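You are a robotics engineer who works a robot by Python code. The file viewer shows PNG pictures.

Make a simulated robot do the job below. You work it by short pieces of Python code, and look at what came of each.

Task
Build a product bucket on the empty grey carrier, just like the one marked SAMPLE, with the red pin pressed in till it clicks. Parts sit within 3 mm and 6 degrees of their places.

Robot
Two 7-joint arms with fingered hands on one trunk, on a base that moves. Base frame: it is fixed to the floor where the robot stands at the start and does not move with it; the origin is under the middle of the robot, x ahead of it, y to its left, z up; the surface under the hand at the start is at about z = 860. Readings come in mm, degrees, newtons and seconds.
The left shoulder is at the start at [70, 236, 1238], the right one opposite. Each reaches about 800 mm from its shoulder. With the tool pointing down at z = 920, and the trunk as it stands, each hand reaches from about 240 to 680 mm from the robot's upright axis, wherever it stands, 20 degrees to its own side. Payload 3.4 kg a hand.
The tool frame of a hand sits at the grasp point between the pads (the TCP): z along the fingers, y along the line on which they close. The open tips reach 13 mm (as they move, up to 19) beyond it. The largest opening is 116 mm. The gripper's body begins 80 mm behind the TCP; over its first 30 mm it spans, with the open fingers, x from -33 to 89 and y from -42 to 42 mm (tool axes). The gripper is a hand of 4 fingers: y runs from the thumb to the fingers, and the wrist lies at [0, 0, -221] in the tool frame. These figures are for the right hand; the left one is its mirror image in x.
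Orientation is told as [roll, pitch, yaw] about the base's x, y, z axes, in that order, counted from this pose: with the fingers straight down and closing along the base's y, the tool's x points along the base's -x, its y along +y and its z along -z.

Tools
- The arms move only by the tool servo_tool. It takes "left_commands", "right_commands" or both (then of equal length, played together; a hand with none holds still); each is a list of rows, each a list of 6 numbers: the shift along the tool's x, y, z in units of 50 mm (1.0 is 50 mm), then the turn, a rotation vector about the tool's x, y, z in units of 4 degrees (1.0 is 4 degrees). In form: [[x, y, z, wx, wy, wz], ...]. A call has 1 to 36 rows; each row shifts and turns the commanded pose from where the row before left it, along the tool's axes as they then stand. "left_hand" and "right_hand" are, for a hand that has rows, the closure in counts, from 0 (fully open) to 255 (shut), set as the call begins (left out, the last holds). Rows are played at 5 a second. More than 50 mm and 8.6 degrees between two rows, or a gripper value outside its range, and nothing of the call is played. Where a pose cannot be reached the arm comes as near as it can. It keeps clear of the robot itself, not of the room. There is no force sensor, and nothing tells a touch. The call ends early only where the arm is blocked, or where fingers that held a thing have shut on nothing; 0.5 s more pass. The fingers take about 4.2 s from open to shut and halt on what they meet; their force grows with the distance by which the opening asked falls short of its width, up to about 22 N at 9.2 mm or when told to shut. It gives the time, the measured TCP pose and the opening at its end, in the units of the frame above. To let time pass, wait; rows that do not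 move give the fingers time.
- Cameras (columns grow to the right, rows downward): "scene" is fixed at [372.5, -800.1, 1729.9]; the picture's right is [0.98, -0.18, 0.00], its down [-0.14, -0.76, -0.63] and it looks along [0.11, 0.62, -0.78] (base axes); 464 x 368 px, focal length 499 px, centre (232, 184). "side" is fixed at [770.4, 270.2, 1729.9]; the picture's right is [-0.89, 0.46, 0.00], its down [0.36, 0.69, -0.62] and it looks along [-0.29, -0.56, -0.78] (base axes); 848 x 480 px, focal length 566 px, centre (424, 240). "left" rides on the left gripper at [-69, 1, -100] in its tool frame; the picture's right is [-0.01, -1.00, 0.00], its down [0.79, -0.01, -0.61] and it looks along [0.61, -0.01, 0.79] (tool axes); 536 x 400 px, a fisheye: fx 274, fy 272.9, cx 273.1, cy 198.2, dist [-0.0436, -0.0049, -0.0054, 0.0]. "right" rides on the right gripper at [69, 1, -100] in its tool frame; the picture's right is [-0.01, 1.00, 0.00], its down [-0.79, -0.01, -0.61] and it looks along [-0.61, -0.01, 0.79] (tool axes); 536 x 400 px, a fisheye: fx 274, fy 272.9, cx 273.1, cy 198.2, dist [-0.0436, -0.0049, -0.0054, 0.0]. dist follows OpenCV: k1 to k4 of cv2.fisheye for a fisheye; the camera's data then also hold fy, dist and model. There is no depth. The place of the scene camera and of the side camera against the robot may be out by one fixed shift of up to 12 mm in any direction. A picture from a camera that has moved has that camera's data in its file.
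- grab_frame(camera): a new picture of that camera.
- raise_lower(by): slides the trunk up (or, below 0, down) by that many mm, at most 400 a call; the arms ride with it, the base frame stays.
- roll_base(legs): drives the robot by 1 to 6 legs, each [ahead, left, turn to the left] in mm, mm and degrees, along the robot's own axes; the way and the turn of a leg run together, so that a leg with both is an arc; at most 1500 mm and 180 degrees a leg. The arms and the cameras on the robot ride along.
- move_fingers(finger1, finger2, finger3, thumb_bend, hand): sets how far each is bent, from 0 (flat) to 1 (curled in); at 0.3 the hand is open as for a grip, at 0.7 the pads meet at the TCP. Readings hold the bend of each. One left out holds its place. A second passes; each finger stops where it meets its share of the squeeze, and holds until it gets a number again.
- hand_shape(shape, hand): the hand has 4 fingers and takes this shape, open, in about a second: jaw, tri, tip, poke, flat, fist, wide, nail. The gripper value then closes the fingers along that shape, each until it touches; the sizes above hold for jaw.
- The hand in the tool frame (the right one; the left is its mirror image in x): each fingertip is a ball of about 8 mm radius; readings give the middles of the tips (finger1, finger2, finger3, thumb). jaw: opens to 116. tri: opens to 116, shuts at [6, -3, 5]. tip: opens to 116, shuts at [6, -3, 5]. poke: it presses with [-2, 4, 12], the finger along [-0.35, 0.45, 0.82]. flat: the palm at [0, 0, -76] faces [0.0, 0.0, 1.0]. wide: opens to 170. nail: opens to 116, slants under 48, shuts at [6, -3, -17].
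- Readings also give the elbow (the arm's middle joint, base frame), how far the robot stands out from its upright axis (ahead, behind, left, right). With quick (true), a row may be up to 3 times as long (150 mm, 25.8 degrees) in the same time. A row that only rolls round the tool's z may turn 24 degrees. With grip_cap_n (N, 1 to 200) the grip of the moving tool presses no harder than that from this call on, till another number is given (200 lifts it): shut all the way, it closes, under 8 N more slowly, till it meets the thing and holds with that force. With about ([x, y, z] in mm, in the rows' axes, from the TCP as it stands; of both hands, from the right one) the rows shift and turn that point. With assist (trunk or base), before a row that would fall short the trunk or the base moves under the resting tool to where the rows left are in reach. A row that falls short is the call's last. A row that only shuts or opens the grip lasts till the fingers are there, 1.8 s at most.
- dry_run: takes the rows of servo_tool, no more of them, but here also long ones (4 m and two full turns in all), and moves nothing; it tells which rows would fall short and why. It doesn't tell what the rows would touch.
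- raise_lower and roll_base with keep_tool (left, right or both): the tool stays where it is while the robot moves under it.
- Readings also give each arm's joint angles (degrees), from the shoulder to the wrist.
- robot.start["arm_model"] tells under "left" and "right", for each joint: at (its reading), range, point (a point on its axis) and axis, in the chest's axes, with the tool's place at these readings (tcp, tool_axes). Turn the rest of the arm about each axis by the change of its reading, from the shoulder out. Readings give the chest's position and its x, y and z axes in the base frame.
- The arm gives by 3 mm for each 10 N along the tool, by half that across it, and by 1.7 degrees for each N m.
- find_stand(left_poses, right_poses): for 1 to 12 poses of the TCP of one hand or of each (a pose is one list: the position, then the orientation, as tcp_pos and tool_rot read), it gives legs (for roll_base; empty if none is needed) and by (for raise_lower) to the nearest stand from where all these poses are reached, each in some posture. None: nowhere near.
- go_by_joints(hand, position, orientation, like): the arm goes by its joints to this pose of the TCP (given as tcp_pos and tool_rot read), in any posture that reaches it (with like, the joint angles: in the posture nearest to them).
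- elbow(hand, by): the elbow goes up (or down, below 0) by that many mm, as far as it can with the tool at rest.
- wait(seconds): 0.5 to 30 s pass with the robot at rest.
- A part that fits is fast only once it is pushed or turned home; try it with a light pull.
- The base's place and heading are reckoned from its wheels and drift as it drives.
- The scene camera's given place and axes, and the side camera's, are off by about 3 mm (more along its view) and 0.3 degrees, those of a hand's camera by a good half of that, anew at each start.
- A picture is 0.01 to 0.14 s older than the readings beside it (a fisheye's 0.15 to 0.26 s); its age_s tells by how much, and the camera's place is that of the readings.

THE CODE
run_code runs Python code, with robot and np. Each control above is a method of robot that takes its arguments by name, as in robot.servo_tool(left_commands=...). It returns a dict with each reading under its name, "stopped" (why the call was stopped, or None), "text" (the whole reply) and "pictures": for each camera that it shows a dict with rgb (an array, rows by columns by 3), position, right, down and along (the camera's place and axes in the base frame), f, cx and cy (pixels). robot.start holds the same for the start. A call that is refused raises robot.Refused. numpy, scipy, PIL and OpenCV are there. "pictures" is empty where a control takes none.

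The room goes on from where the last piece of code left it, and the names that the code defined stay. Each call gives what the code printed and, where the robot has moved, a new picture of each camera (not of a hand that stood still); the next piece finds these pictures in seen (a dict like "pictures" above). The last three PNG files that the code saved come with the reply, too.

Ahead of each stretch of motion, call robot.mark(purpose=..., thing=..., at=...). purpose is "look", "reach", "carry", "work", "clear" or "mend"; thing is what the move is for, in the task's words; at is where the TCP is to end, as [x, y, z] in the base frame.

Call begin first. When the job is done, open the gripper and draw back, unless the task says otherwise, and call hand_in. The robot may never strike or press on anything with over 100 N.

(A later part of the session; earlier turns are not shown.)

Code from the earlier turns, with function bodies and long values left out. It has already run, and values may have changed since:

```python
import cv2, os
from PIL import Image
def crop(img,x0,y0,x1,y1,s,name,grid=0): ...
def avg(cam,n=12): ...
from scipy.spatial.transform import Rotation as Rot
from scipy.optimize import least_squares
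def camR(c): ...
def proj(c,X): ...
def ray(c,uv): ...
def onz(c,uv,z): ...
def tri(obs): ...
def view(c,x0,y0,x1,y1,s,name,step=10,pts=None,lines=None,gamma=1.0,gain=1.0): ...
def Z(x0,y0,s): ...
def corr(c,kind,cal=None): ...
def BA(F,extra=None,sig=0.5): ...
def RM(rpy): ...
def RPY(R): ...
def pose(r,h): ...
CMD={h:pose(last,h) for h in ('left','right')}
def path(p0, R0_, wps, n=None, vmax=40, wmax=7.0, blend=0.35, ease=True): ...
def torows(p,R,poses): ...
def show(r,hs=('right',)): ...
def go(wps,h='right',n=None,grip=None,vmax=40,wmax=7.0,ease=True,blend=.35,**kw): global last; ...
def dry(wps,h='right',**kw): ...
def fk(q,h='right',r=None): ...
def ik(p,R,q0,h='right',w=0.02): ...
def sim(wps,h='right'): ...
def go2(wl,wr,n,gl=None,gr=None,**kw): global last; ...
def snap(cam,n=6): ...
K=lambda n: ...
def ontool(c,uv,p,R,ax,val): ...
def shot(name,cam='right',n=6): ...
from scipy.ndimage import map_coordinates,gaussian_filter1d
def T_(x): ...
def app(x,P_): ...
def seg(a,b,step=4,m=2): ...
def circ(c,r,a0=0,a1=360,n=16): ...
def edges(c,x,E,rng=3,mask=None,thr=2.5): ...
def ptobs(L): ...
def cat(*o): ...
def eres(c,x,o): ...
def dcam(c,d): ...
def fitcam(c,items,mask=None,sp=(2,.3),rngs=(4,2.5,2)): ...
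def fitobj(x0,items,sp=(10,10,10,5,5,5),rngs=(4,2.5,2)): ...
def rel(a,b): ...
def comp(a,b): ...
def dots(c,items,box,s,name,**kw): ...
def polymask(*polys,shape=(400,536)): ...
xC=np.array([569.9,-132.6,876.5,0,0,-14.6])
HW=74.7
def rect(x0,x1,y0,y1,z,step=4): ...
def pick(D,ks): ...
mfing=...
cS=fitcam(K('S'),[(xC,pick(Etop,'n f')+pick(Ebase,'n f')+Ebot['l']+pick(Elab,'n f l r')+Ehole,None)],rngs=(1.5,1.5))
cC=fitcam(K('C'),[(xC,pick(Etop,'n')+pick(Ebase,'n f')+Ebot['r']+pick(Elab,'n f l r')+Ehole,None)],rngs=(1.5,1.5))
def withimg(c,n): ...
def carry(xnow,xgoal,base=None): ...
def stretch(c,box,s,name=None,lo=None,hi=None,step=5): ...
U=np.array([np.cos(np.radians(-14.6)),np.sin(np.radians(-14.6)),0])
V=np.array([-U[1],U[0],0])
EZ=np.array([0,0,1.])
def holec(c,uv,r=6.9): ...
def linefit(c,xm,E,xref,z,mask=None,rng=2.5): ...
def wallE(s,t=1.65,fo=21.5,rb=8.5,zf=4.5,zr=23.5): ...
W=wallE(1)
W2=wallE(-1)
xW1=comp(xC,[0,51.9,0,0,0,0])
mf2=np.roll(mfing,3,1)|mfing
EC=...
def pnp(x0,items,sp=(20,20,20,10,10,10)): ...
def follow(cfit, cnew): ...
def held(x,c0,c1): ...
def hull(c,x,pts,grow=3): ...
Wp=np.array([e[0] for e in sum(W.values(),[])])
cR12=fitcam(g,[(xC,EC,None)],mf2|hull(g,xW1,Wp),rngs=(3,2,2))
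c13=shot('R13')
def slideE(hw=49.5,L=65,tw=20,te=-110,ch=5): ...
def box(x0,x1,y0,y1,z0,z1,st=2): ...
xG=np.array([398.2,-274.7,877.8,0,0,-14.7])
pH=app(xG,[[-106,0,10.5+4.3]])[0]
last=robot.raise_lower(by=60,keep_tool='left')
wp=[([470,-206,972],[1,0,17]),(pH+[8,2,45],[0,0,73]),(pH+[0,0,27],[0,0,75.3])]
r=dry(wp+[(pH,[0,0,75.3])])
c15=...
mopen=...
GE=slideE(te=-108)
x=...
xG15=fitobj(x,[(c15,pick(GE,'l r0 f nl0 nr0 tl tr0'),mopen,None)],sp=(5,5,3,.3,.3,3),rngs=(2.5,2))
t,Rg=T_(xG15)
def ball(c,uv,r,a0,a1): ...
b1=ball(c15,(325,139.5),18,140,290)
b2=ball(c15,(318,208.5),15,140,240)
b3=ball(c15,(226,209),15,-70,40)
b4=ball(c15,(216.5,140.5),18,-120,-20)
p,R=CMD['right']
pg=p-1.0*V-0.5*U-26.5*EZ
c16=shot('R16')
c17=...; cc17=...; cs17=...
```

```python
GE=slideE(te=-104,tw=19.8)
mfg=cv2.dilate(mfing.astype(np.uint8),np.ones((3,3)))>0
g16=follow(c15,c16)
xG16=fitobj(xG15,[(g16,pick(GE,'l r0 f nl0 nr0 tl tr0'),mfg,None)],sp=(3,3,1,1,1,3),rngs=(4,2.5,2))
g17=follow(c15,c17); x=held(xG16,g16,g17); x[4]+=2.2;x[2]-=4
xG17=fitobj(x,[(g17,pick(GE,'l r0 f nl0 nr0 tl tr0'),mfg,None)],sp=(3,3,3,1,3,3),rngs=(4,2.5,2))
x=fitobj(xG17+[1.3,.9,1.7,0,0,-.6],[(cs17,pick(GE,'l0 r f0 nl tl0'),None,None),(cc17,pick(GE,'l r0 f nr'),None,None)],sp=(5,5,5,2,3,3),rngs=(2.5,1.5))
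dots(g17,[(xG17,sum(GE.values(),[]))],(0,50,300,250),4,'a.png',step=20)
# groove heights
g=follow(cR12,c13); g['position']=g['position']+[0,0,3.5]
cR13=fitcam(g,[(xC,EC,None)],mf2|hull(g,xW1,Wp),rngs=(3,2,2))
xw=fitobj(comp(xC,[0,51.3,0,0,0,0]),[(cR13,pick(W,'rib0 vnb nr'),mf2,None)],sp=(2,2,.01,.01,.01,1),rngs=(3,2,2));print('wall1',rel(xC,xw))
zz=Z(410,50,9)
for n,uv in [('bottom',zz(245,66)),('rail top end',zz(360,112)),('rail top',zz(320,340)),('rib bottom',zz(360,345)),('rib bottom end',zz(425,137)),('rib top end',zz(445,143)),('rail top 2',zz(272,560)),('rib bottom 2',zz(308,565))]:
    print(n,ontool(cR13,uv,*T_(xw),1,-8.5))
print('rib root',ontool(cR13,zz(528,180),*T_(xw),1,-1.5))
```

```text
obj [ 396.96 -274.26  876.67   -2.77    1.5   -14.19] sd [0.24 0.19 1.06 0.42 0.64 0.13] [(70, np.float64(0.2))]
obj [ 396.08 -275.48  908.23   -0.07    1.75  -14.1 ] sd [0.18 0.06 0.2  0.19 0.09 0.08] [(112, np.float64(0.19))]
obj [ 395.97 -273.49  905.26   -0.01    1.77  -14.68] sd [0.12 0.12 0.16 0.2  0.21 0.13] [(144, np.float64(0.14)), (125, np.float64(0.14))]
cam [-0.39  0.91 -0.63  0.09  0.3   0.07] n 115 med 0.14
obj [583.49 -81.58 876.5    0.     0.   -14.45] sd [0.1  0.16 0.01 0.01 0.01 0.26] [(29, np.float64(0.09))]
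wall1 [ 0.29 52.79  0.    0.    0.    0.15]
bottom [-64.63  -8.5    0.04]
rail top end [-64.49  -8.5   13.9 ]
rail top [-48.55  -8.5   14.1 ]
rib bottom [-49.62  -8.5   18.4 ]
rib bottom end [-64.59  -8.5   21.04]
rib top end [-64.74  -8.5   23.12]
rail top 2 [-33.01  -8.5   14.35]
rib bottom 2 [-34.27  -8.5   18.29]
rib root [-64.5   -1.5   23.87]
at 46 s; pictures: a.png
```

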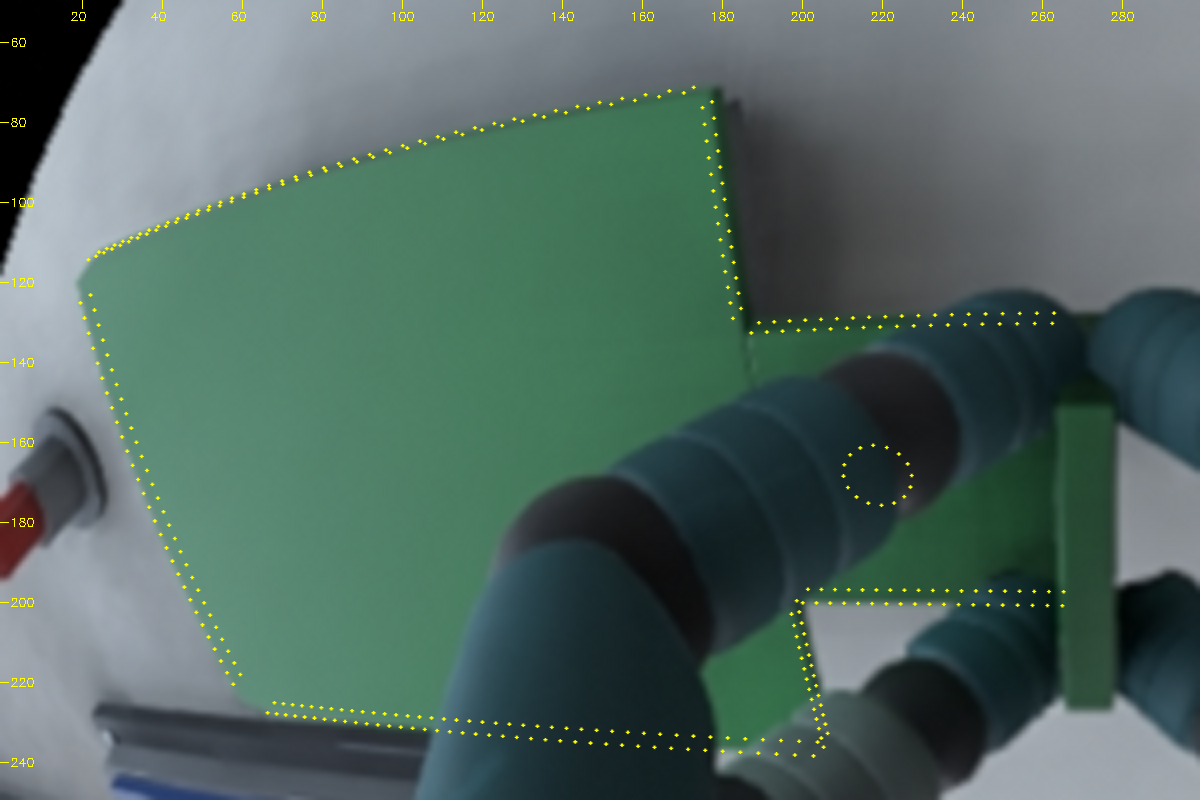

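```python
xn=np.array([396.3,-274.0,906.0,0,1.76,-14.5])
wp=[carry(xn,comp(xC,q)) for q in ([-158,-130,30,0,0,0],[-160,-3,26,0,0,0],[-139,0,22,0,0,0])]
r=dry(wp)
if 'every row' in r['text']:
    go(wp,vmax=22,blend=.45)
    c18=shot('R18'); cl18=shot('L18','left'); cs18=shot('S18','side',2); cc18=shot('C18','scene',2)
    view(c18,0,60,140,280,5,'a.png',gamma=.7)
    view(cl18,130,90,330,190,6,'b.png',gamma=.7)
    view(cs18,410,280,560,385,8,'c.png',gamma=.7)
```

```text
every row is in reach
right fingertips at the last pose, as now bent (base frame): [[321.0, -88.0, 909.0], [331.0, -52.0, 909.0], [346.0, -55.0, 910.0], [336.0, -92.0, 910.0]]
t 48.9 stopped None chest [3.9, 1.2, 1297.6] base [-0.2, -1.6, -0.1]
right [334.3, -70.9, 914.3] [-1.7, 0.1, 75.4] w 2.3 | cmd [333.55 -71.89 914.38] [-1.76 -0.   75.3 ] | q [47.5, 34.1, -80.2, 118.8, 50.5, -93.1, -85.0] elbow [253.7, -366.7, 1141.5]
   tips [[18.9, 8.8, 4.0], [-19.0, 8.2, 3.5], [-19.5, -7.2, 3.4], [19.3, -7.6, 4.6]] [0.7, 0.7, 0.7, 0.71]
at 49 s; pictures: scene, right, side, a.png, b.png, c.png
```

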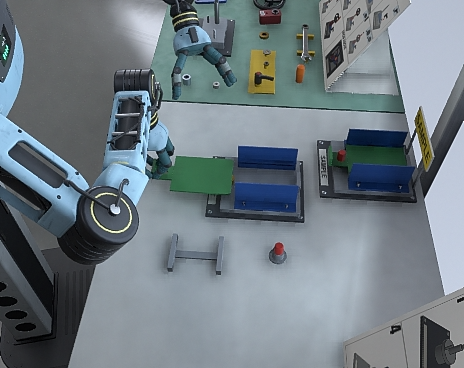

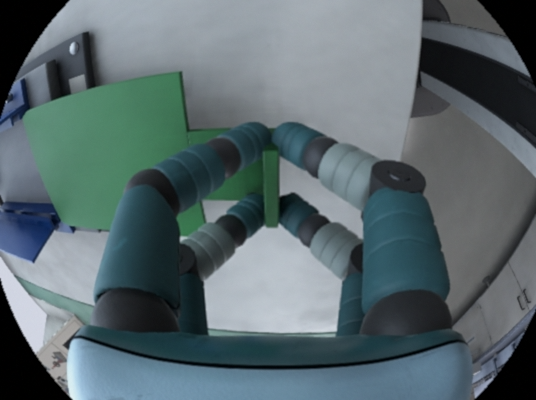

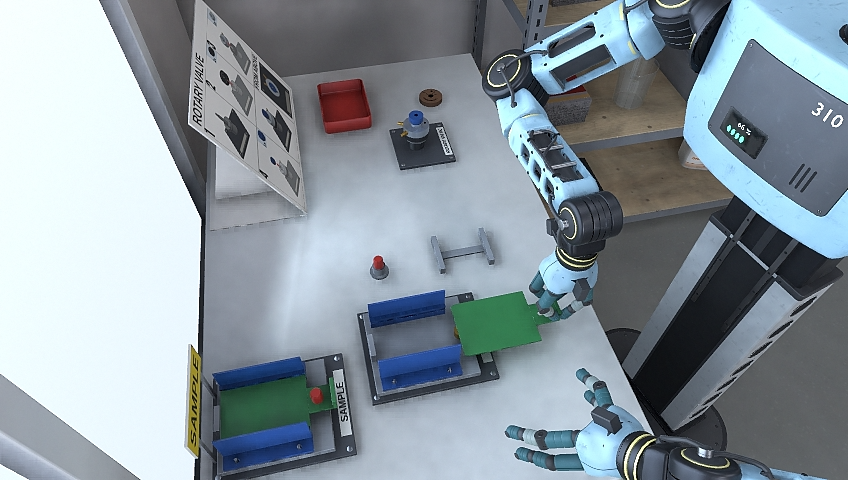

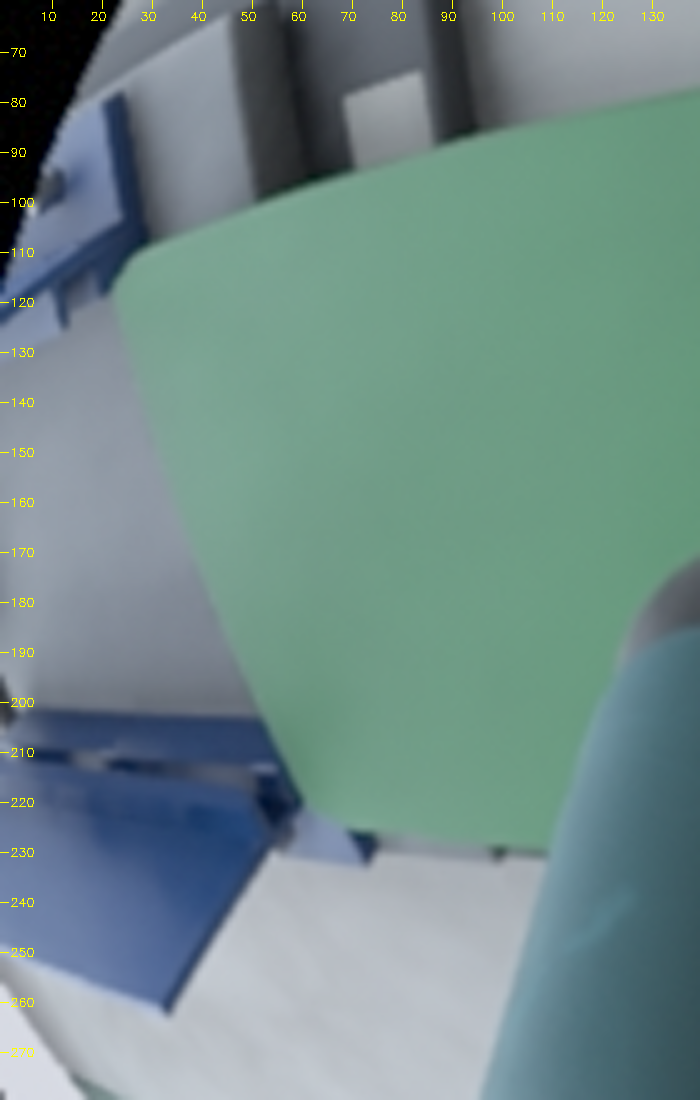

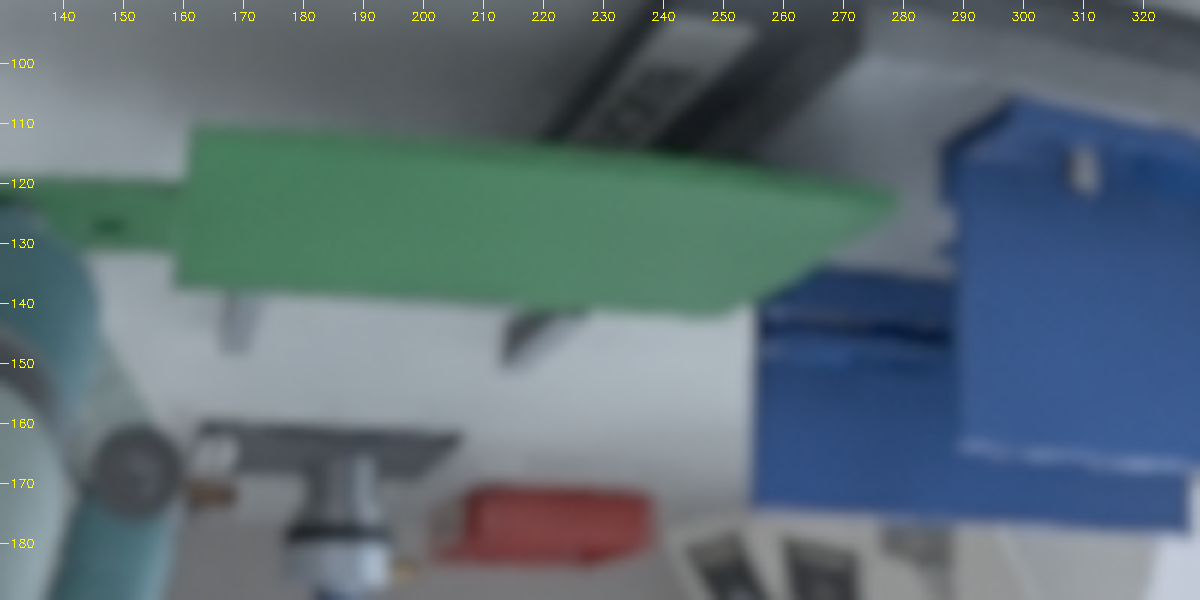

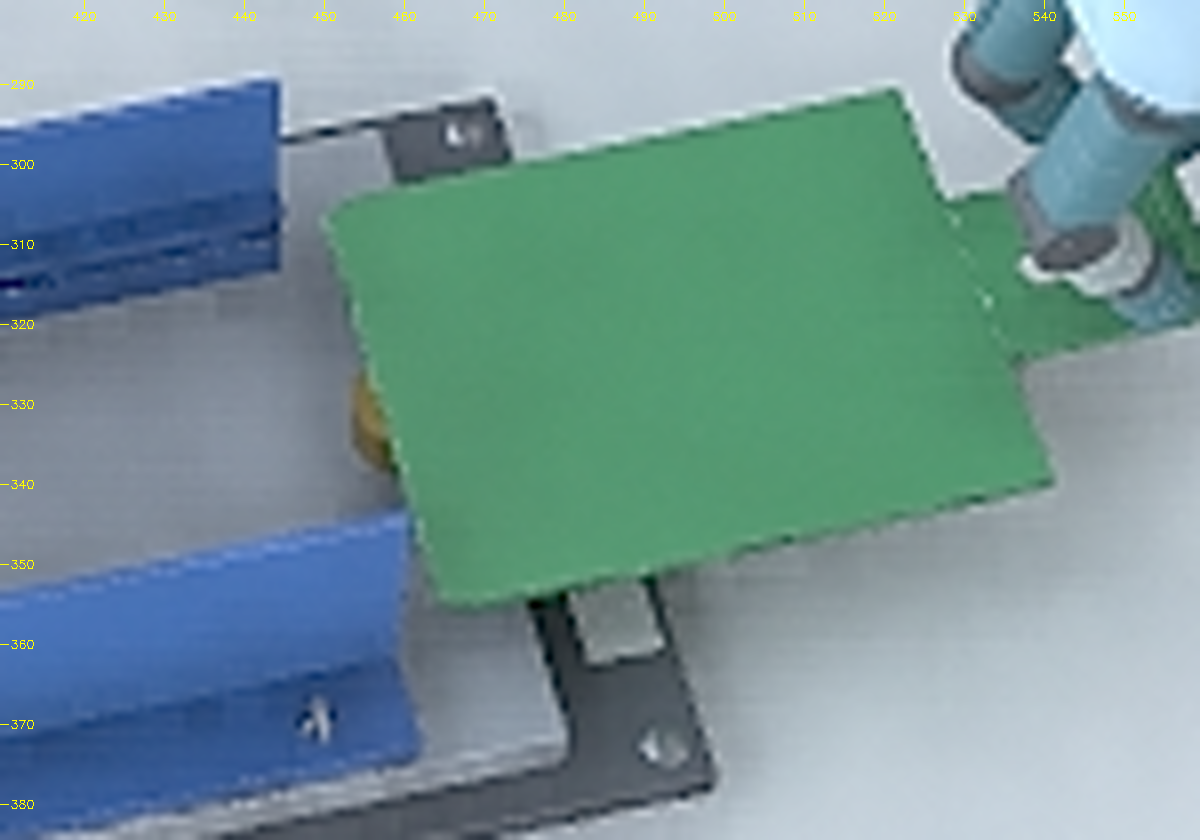

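```python
s18=withimg(cS,'S18');k18=withimg(cC,'C18')
ms=polymask([(530,270),(600,270),(600,320),(548,322),(535,312)],shape=(480,848))
x=fitobj(comp(xC,[-139,0,20,0,1.3,0]),[(s18,pick(GE,'l0 r f nl nr tl0'),ms,None),(k18,pick(GE,'l r0 f nr'),None,None)],sp=(5,5,5,2,3,3),rngs=(2.5,1.5))
print(rel(xC,x),app(rel(xC,x),[[65,45,0],[65,-45,0],[-106,0,0]]))
x2=fitobj(x,[(cs18,pick(GE,'l0 r f nl nr tl0'),ms,None),(cc18,pick(GE,'l r0 f nr'),None,None)],sp=(5,5,5,2,3,3),rngs=(2.5,1.5))
print(rel(xC,x2),app(rel(xC,x2),[[65,45,0],[65,-45,0],[-106,0,0]]))
xa=fitobj(comp(xC,[0,51.5,0,0,0,0]),[(s18,pick(W,'tb foot0 vff'),None,None),(k18,pick(W,'tf rib0 vnb vfb'),None,None)],sp=(2,2,2,.01,.01,1),rngs=(1.5,1.5));print('wall1',rel(xC,xa))
xb=fitobj(comp(xC,[0,-51.5,0,0,0,0]),[(s18,pick(W2,'tf rib0 vnb vfb'),None,None),(k18,pick(W2,'tb foot0 vnf vff'),None,None)],sp=(2,2,2,.01,.01,1),rngs=(1.5,1.5));print('wall2',rel(xC,xb))
g18=follow(c15,c18); xh=held(xG17,g17,g18); xh[4]+=1.4; xh[2]-=2.5
xG18=fitobj(xh,[(g18,pick(GE,'l r0 f nl0 nr0 tl tr0'),mfg,None)],sp=(3,3,3,1,3,3),rngs=(4,2.5,2));print('hand cam',rel(xC,xG18),app(rel(xC,xG18),[[65,45,0],[65,-45,0],[-106,0,0]]))
za=Z(0,60,5)
pts=[([-95,-HW,0],za(228,14)),([-105.8,-55.5,-10],za(343,97)),([-122.4,-55.5,-10],za(420,70)),([-65,-72.8,0],za(124,90)),([-65,73,0],za(376,864)),([-65,53,60],za(169,1016)),([-95,HW,0],za(497,864))]
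xc_=pnp(xC,[(g18,pts)],sp=(3,3,3,.3,.3,.3)); print(rel(xc_,xG18),app(rel(xc_,xG18),[[65,45,0],[65,-45,0],[-106,0,0]]))
```

```text
obj [435.87 -96.11 897.89   0.11   0.5  -14.74] sd [0.13 0.11 0.18 0.2  0.23 0.13] [(148, np.float64(0.22)), (117, np.float64(0.25))]
[-138.9     1.53   21.39    0.11    0.5    -0.14] [[ -73.8    46.37   20.91]
 [ -74.01  -43.63   20.74]
 [-244.9     1.78   22.31]]
obj [435.85 -95.78 897.     0.05   0.65 -14.61] sd [0.13 0.11 0.19 0.2  0.24 0.14] [(149, np.float64(0.23)), (117, np.float64(0.28))]
[-139.      1.84   20.5     0.05    0.65   -0.01] [[ -74.     46.82   19.8 ]
 [ -74.02  -43.18   19.71]
 [-245.      1.86   21.71]]
obj [583.52 -82.56 880.38   0.    -0.   -14.67] sd [0.19 0.12 0.17 0.01 0.01 0.16] [(88, np.float64(0.39)), (91, np.float64(0.14))]
wall1 [ 0.57 51.86  3.88  0.   -0.   -0.07]
obj [ 557.23 -183.    879.74    0.     -0.    -14.3 ] sd [0.17 0.11 0.16 0.01 0.01 0.15] [(91, np.float64(0.12)), (98, np.float64(0.18))]
wall2 [  0.45 -51.97   3.24   0.    -0.     0.3 ]
obj [434.08 -98.63 898.54   1.15   0.65 -14.29] sd [0.13 0.06 0.16 0.19 0.09 0.08] [(116, np.float64(0.21))]
hand cam [-139.99   -1.36   22.04    1.15    0.65    0.31] [[ -75.23   43.98   22.21]
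 [ -74.77  -46.     20.4 ]
 [-245.99   -1.94   23.25]]
pnp res [ 0.4 -0.  -1.4  0.4 -0.9  0.2  0.8 -1.   0.8 -2.2  0.7  0.2  0.   1.8]
[-138.48    1.66   17.8     0.55    1.1     0.52] [[ -73.9    47.25   16.98]
 [ -73.1   -42.75   16.12]
 [-244.46    0.69   19.84]]
at 49 s; pictures: none, as the robot has not moved
```

```python
xn=comp(xC,[-138.8,1.6,20.0,0.2,1.0,0.05]); B0=CMD['right']
robot.mark(purpose='work',thing='green floor slide',at=carry(xn,comp(xC,[0,0,18.6,0,0,0]))[0].round(1).tolist())
go([carry(xn,comp(xC,q)) for q in ([-134,0,18.8,0,0,0],[-112,0,18.8,0,0,0])],vmax=5,wmax=1)
c19=shot('R19'); cl19=shot('L19','left'); cs19=shot('S19','side',2); cc19=shot('C19','scene',2)
view(c19,0,60,140,280,5,'a.png',gamma=.7)
view(cl19,130,90,330,190,6,'b.png',gamma=.7)
view(cs19,360,280,540,400,7,'c.png',gamma=.7)
```

```text
t 50.9 stopped None chest [-3.4, 3.6, 1296.8] base [-0.5, -1.5, -0.1]
right [346.2, -75.9, 911.7] [-2.0, 0.4, 75.7] w 2.0 | cmd [358.83 -79.98 911.35] [-2.76  0.19 75.25] | q [48.5, 34.2, -79.6, 115.4, 51.7, -92.1, -88.2] elbow [252.9, -367.2, 1143.2]
   tips [[19.3, 11.0, 4.9], [-19.2, 11.9, 5.3], [-18.8, -5.3, 2.1], [18.8, -3.8, 3.0]] [0.68, 0.68, 0.72, 0.73]
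at 51 s; pictures: scene, right, left, side, a.png, b.png, c.png
```

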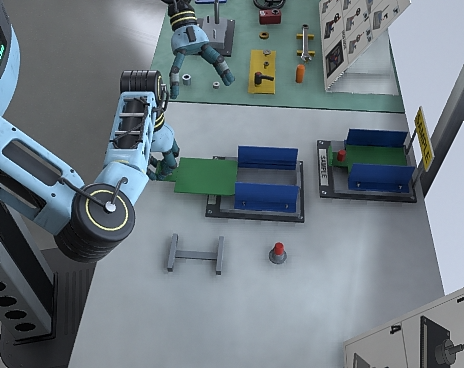

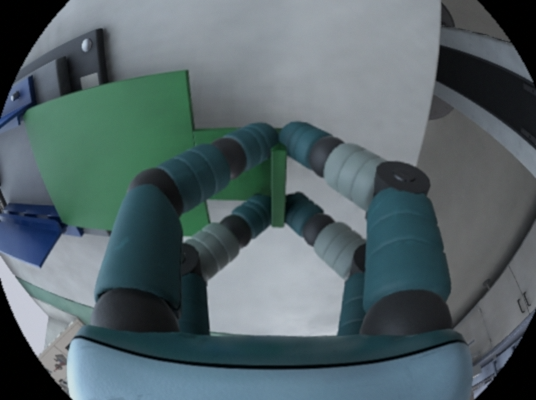

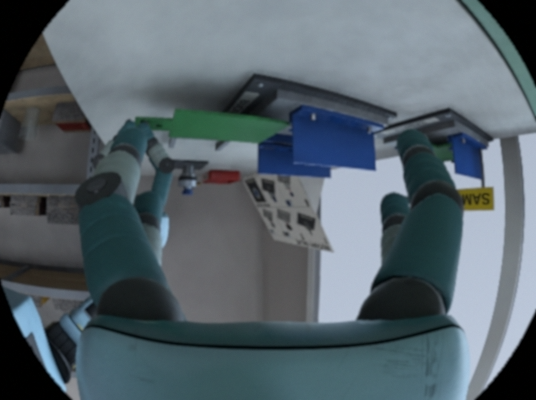

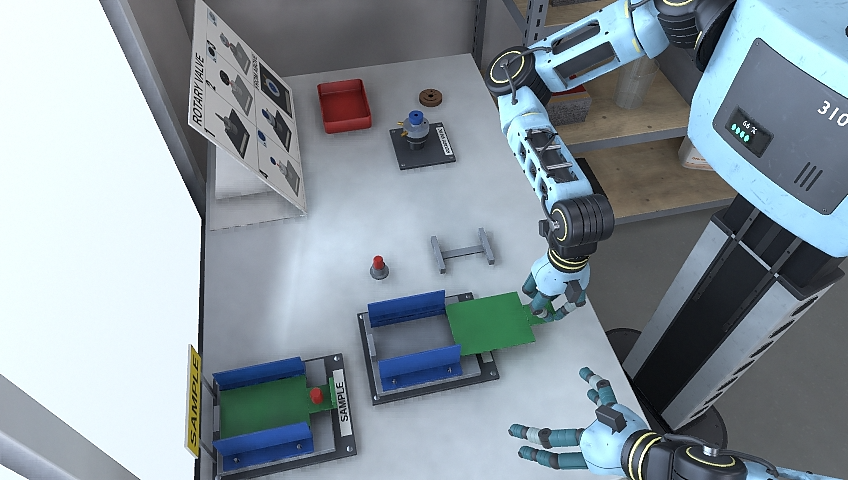

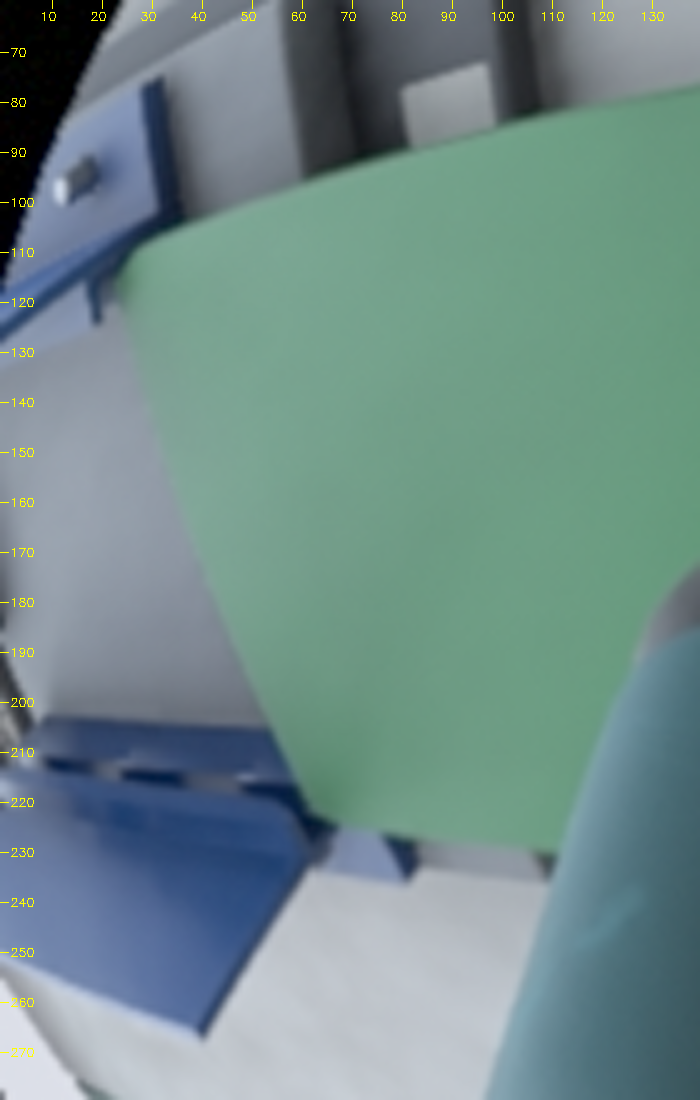

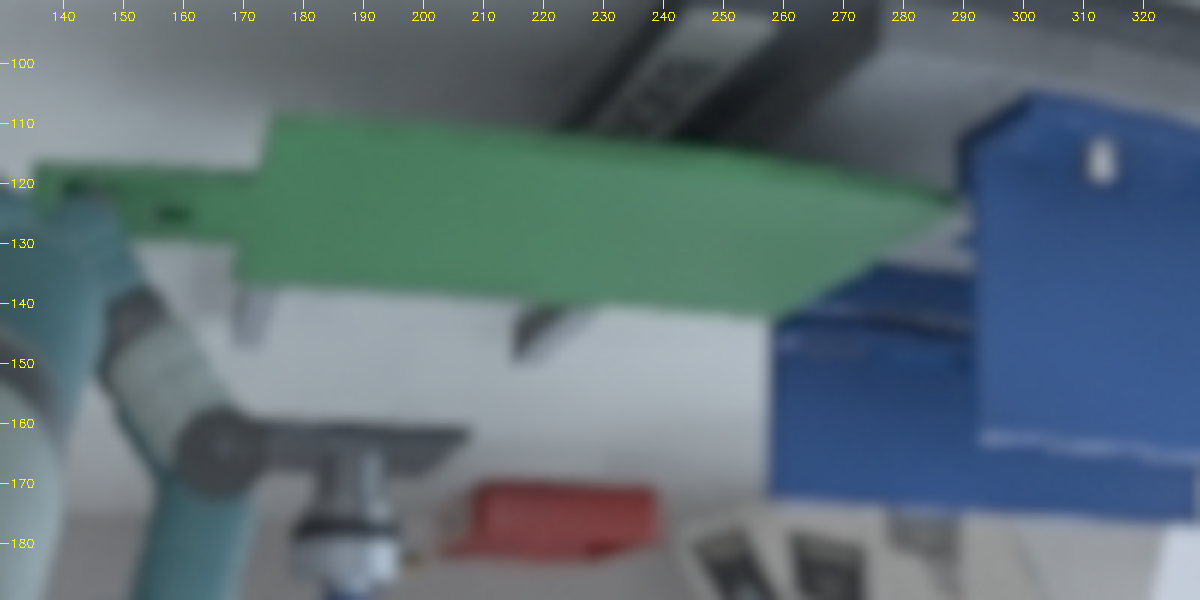

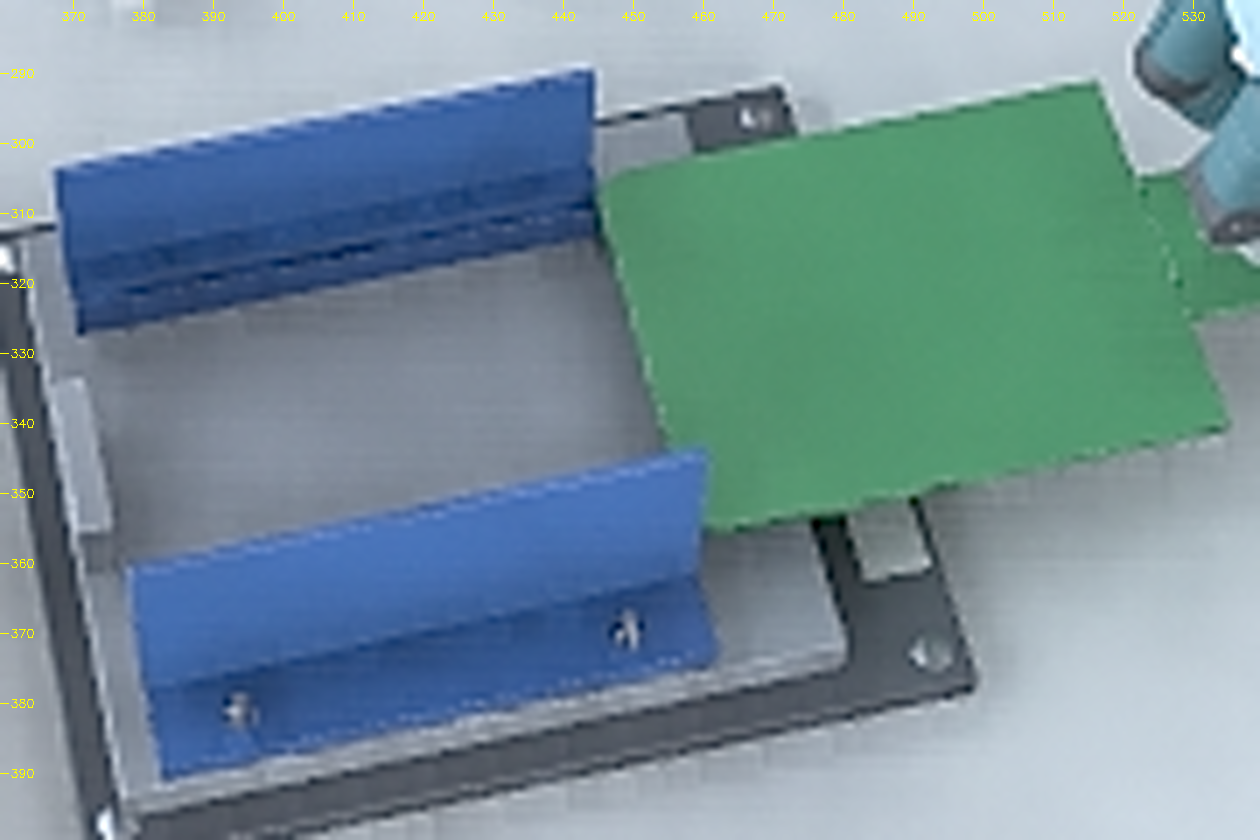

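```python
view(K('L17'),240,95,330,180,13,'a.png',gamma=.55,step=5)
view(K('L19'),243,94,333,179,13,'b.png',gamma=.6,step=5)
Image.fromarray(np.hstack([view(c18,30,192,85,245,12,None,gamma=.55,step=5),view(c19,35,194,90,247,12,None,gamma=.55,step=5)])).save('c.png')
```

```text
at 51 s; pictures: a.png, b.png, c.png
```

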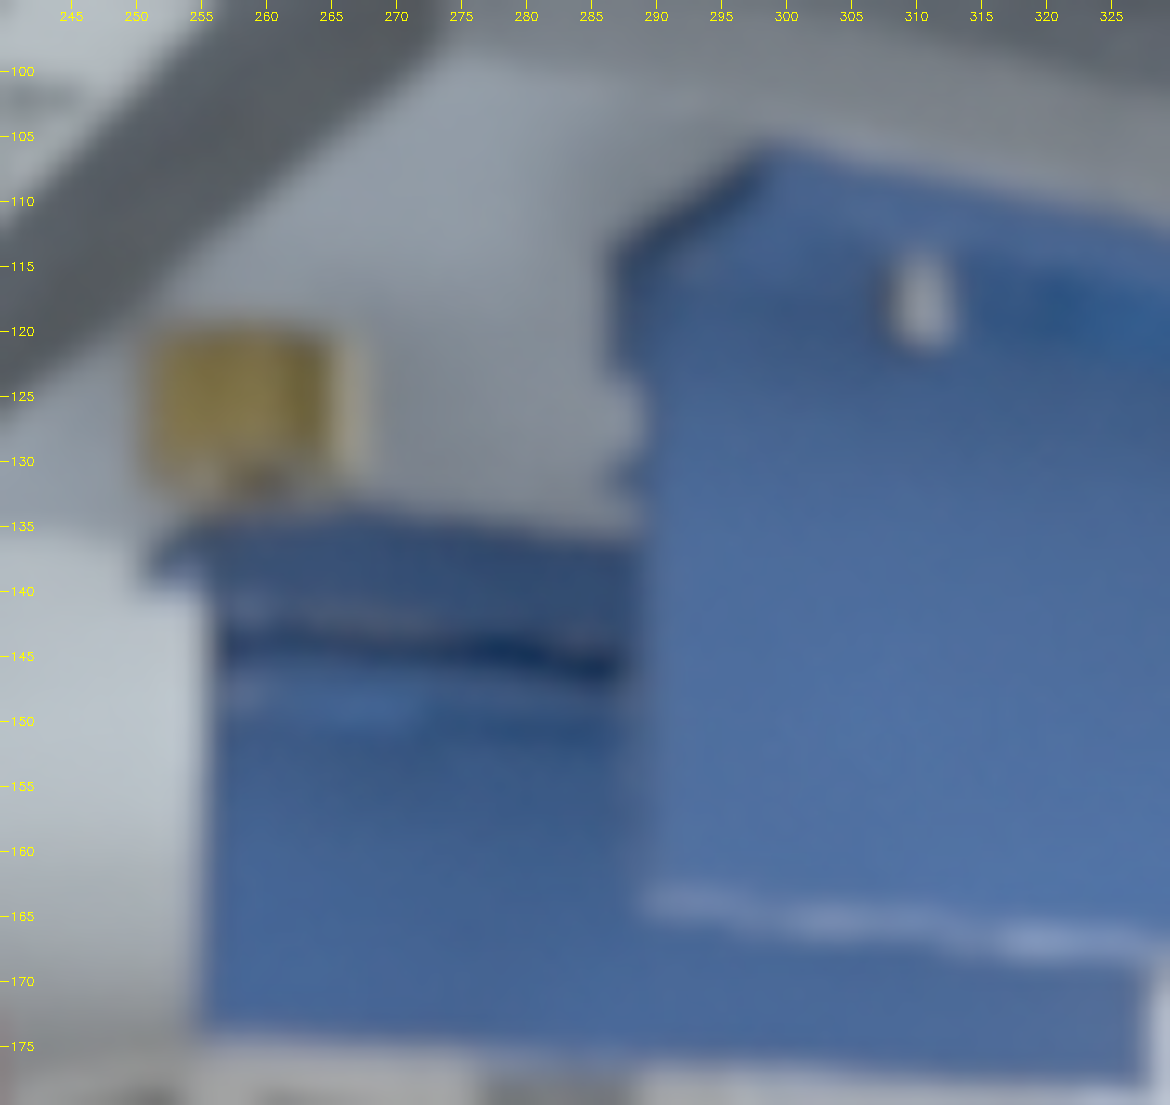

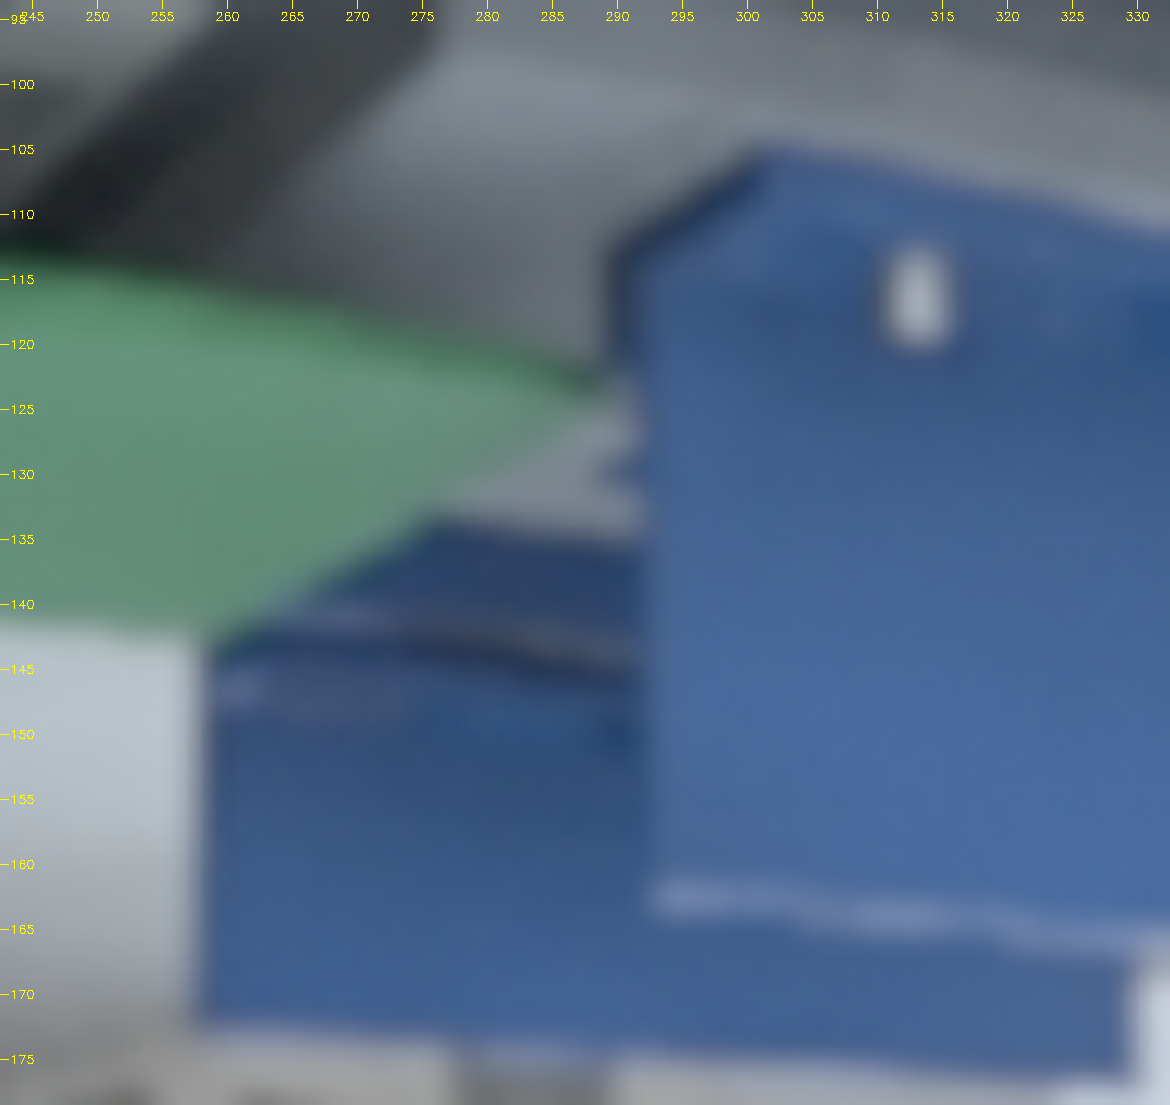

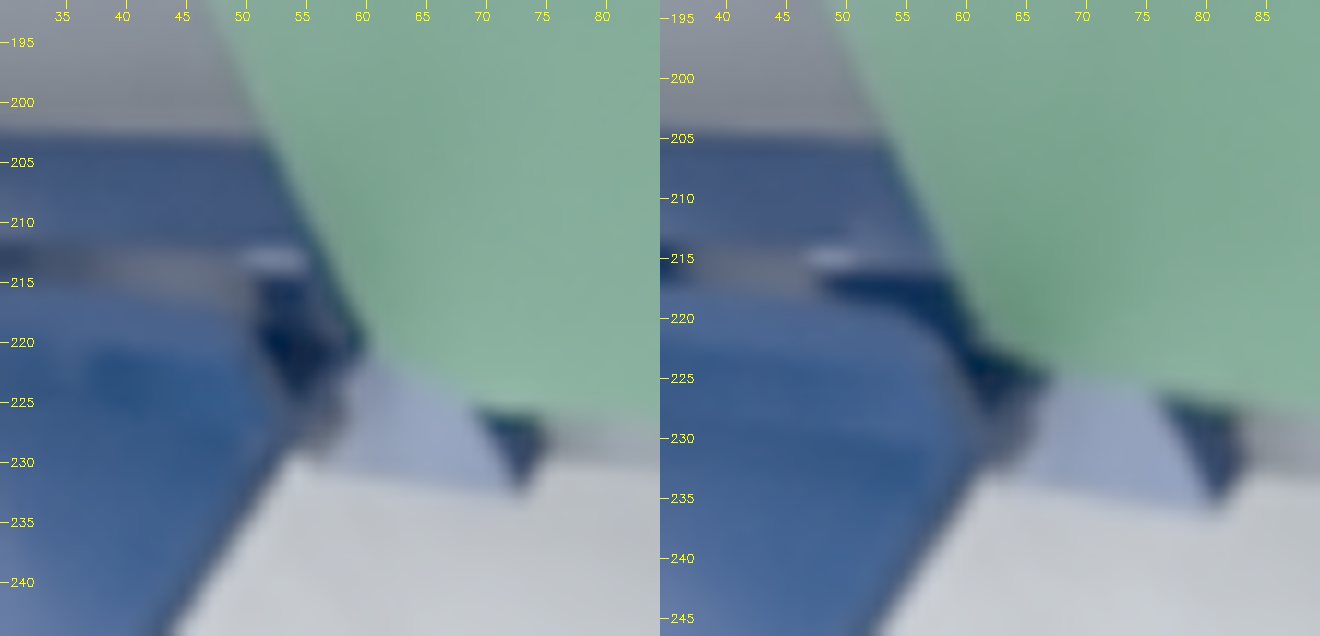

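```python
p,R=CMD['right']; Pin0=(p.copy(),R.copy())   # commanded pose for the floor's middle at u=-112, level
Rr=Rot.from_rotvec(U*np.radians(0.3)).as_matrix()@R
robot.mark(purpose='mend',thing='green floor slide',at=(p-21*U-10*EZ).round(1).tolist())
go([(p-20*U-1*EZ,R),(p-21*U-10*EZ,Rr)],n=6,vmax=6)
c20=shot('R20'); cl20=shot('L20','left'); cs20=shot('S20','side',2); cc20=shot('C20','scene',2)
view(cl20,240,95,330,180,13,'a.png',gamma=.6,step=5)
view(c20,0,60,140,280,5,'b.png',gamma=.7)
def fitslide(n,q):
    x=fitobj(comp(xC,q),[(withimg(cS,'S%d'%n),pick(GE,'l0 r nl nr')+seg([65,-40,0],[65,20,0],3),ms,None),(withimg(cC,'C%d'%n),pick(GE,'l r0 nr')+seg([65,-15,0],[65,40,0],3),None,None)],sp=(5,5,5,2,3,3),rngs=(2.5,1.5))
    print(rel(xC,x),app(rel(xC,x),[[65,45,0],[65,-45,0],[-106,0,0]])); return x
fitslide(19,[-129,0,19,0,0,0]); x=fitslide(20,[-133,0,16,0,-3.5,0])
```

```text
t 52.6 stopped None chest [2.1, 1.1, 1297.7] base [-0.2, -1.6, -0.1]
right [340.2, -74.4, 900.2] [-3.0, 0.1, 75.3] w 2.9 | cmd [338.5  -74.69 901.35] [-2.76 -0.11 75.25] | q [46.8, 34.4, -81.4, 117.2, 48.0, -91.1, -85.7] elbow [249.0, -366.4, 1135.5]
   tips [[19.5, 8.5, 3.9], [-19.3, 9.4, 4.2], [-19.2, -5.3, 4.8], [19.0, -5.7, 2.4]] [0.69, 0.69, 0.71, 0.73]
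obj [ 444.53 -100.38  897.6    -0.47   -0.62  -14.65] sd [0.14 0.12 0.18 0.21 0.24 0.15] [(130, np.float64(0.22)), (109, np.float64(0.32))]
[-129.44   -0.42   21.1    -0.47   -0.62   -0.05] [[ -64.4    44.52   21.43]
 [ -64.48  -45.47   22.17]
 [-235.43   -0.34   19.95]]
obj [440.14 -99.27 893.76  -0.4   -4.7  -14.73] sd [0.15 0.12 0.18 0.21 0.22 0.15] [(128, np.float64(0.23)), (112, np.float64(0.29))]
[-133.97   -0.45   17.26   -0.4    -4.7    -0.13] [[ -69.06   44.4    22.26]
 [ -69.32  -45.6    22.89]
 [-239.61   -0.21    8.57]]
at 53 s; pictures: scene, right, left, side, a.png, b.png
```

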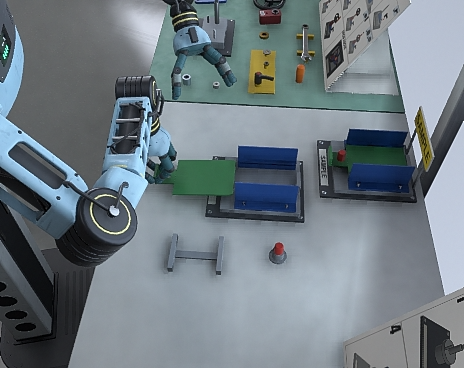

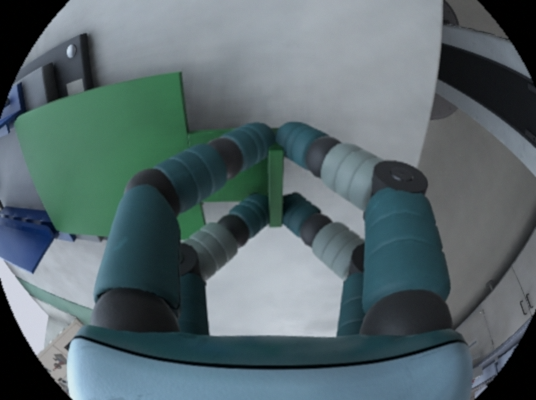

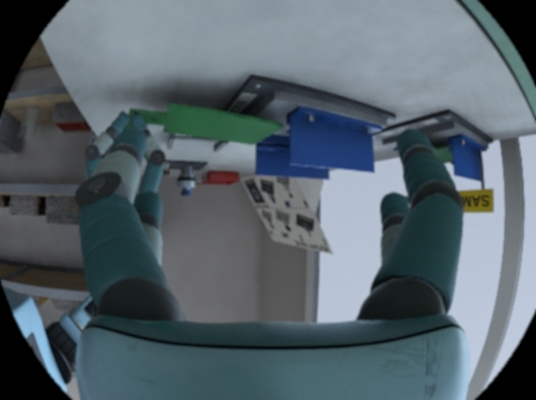

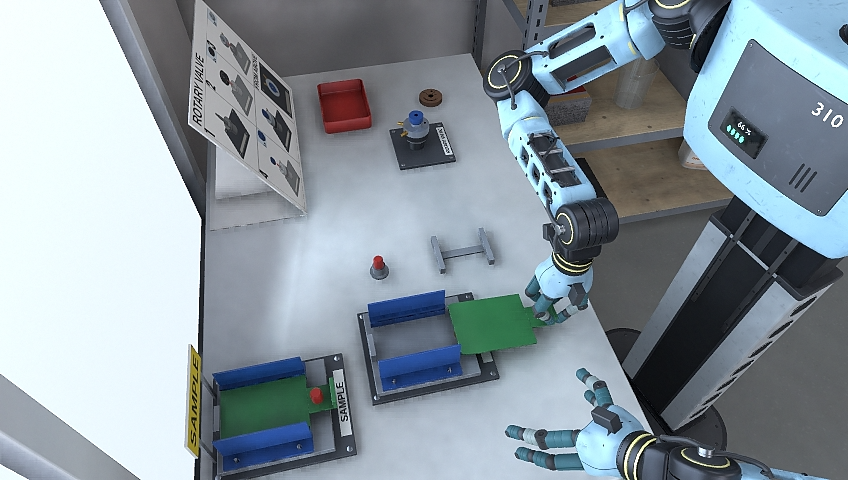

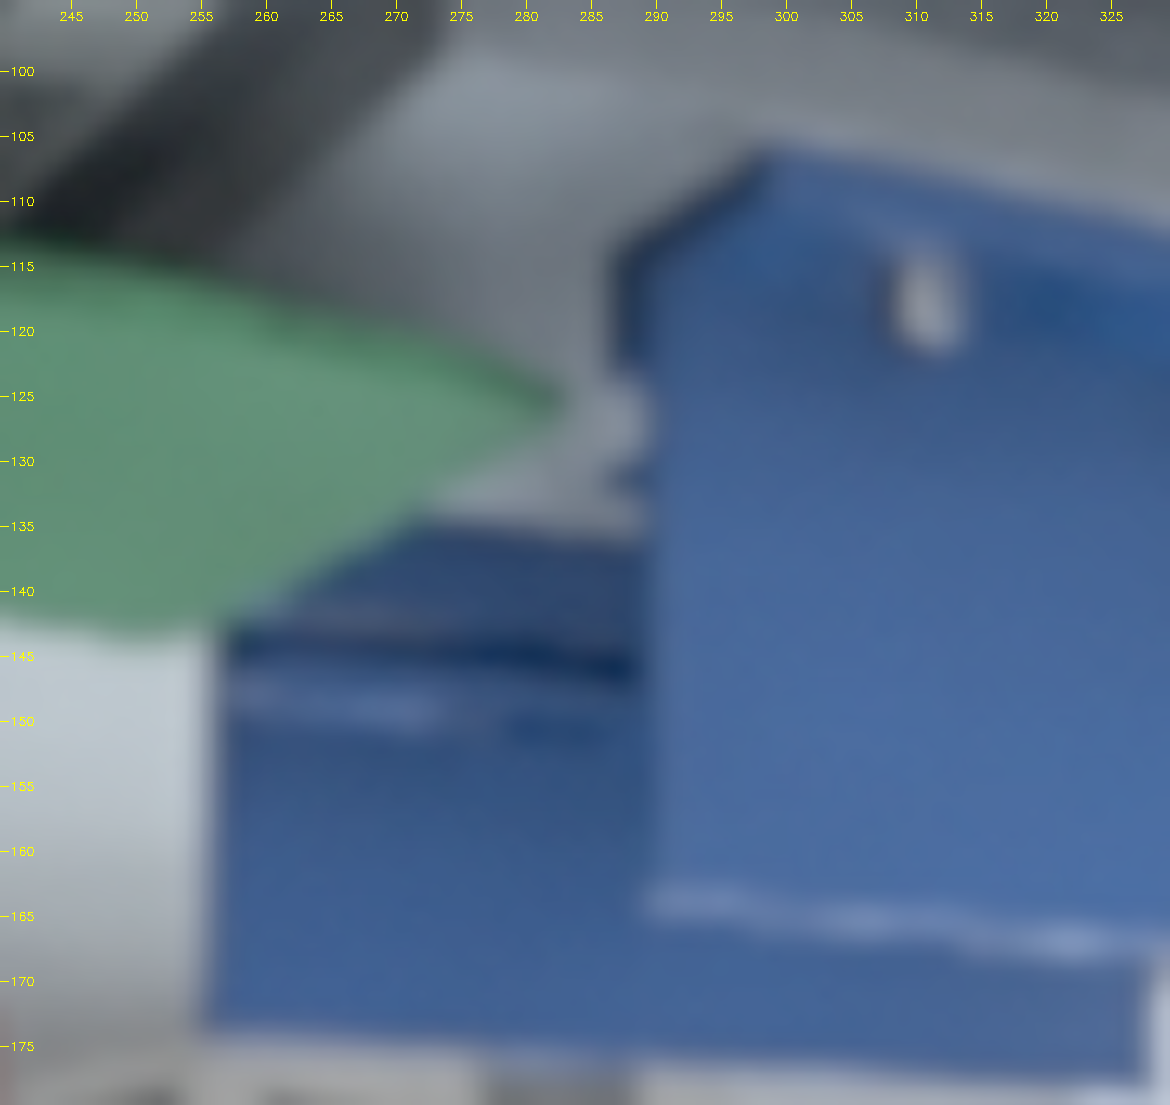

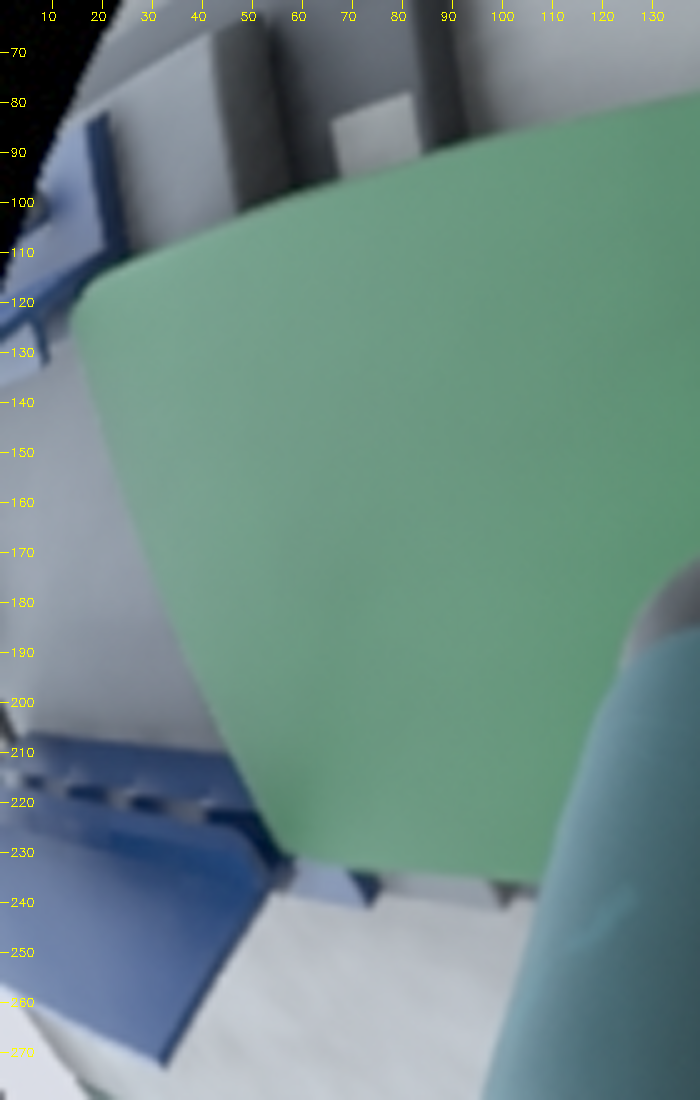

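```python
p,R=CMD['right']; Q0=p.copy()
robot.mark(purpose='work',thing='green floor slide',at=(Q0+134*U+11.5*EZ).round(1).tolist())
go([(Q0+8*U+.4*V,R),(Q0+12*U+.4*V+4*EZ,R)],n=5)
c21=shot('R21'); cl21=shot('L21','left'); cs21=shot('S21','side',2); cc21=shot('C21','scene',2)
view(cl21,240,95,330,180,11,'a.png',gamma=.6,step=5)
view(c21,0,60,140,280,5,'b.png',gamma=.7)
x=fitslide(21,[-122,0,18,0,-3,0])
```

```text
t 53.9 stopped None chest [2.1, 1.2, 1297.7] base [-0.2, -1.6, -0.1]
right [349.4, -78.0, 904.3] [-3.0, 0.1, 75.3] w 2.9 | cmd [350.22 -77.32 905.35] [-2.76 -0.11 75.25] | q [47.7, 34.5, -80.4, 116.0, 49.5, -91.1, -87.3] elbow [251.5, -366.7, 1138.8]
   tips [[18.8, 10.0, 4.2], [-19.3, 9.4, 4.2], [-19.2, -5.3, 4.8], [19.0, -5.7, 2.4]] [0.69, 0.69, 0.71, 0.73]
obj [ 450.57 -102.35  895.53    0.12   -3.51  -14.66] sd [0.14 0.12 0.19 0.21 0.23 0.15] [(129, np.float64(0.23)), (114, np.float64(0.36))]
[-123.1    -0.81   19.03    0.12   -3.51   -0.06] [[ -58.18   44.12   23.11]
 [ -58.26  -45.88   22.92]
 [-228.9    -0.69   12.55]]
at 54 s; pictures: scene, right, side, a.png, b.png
```

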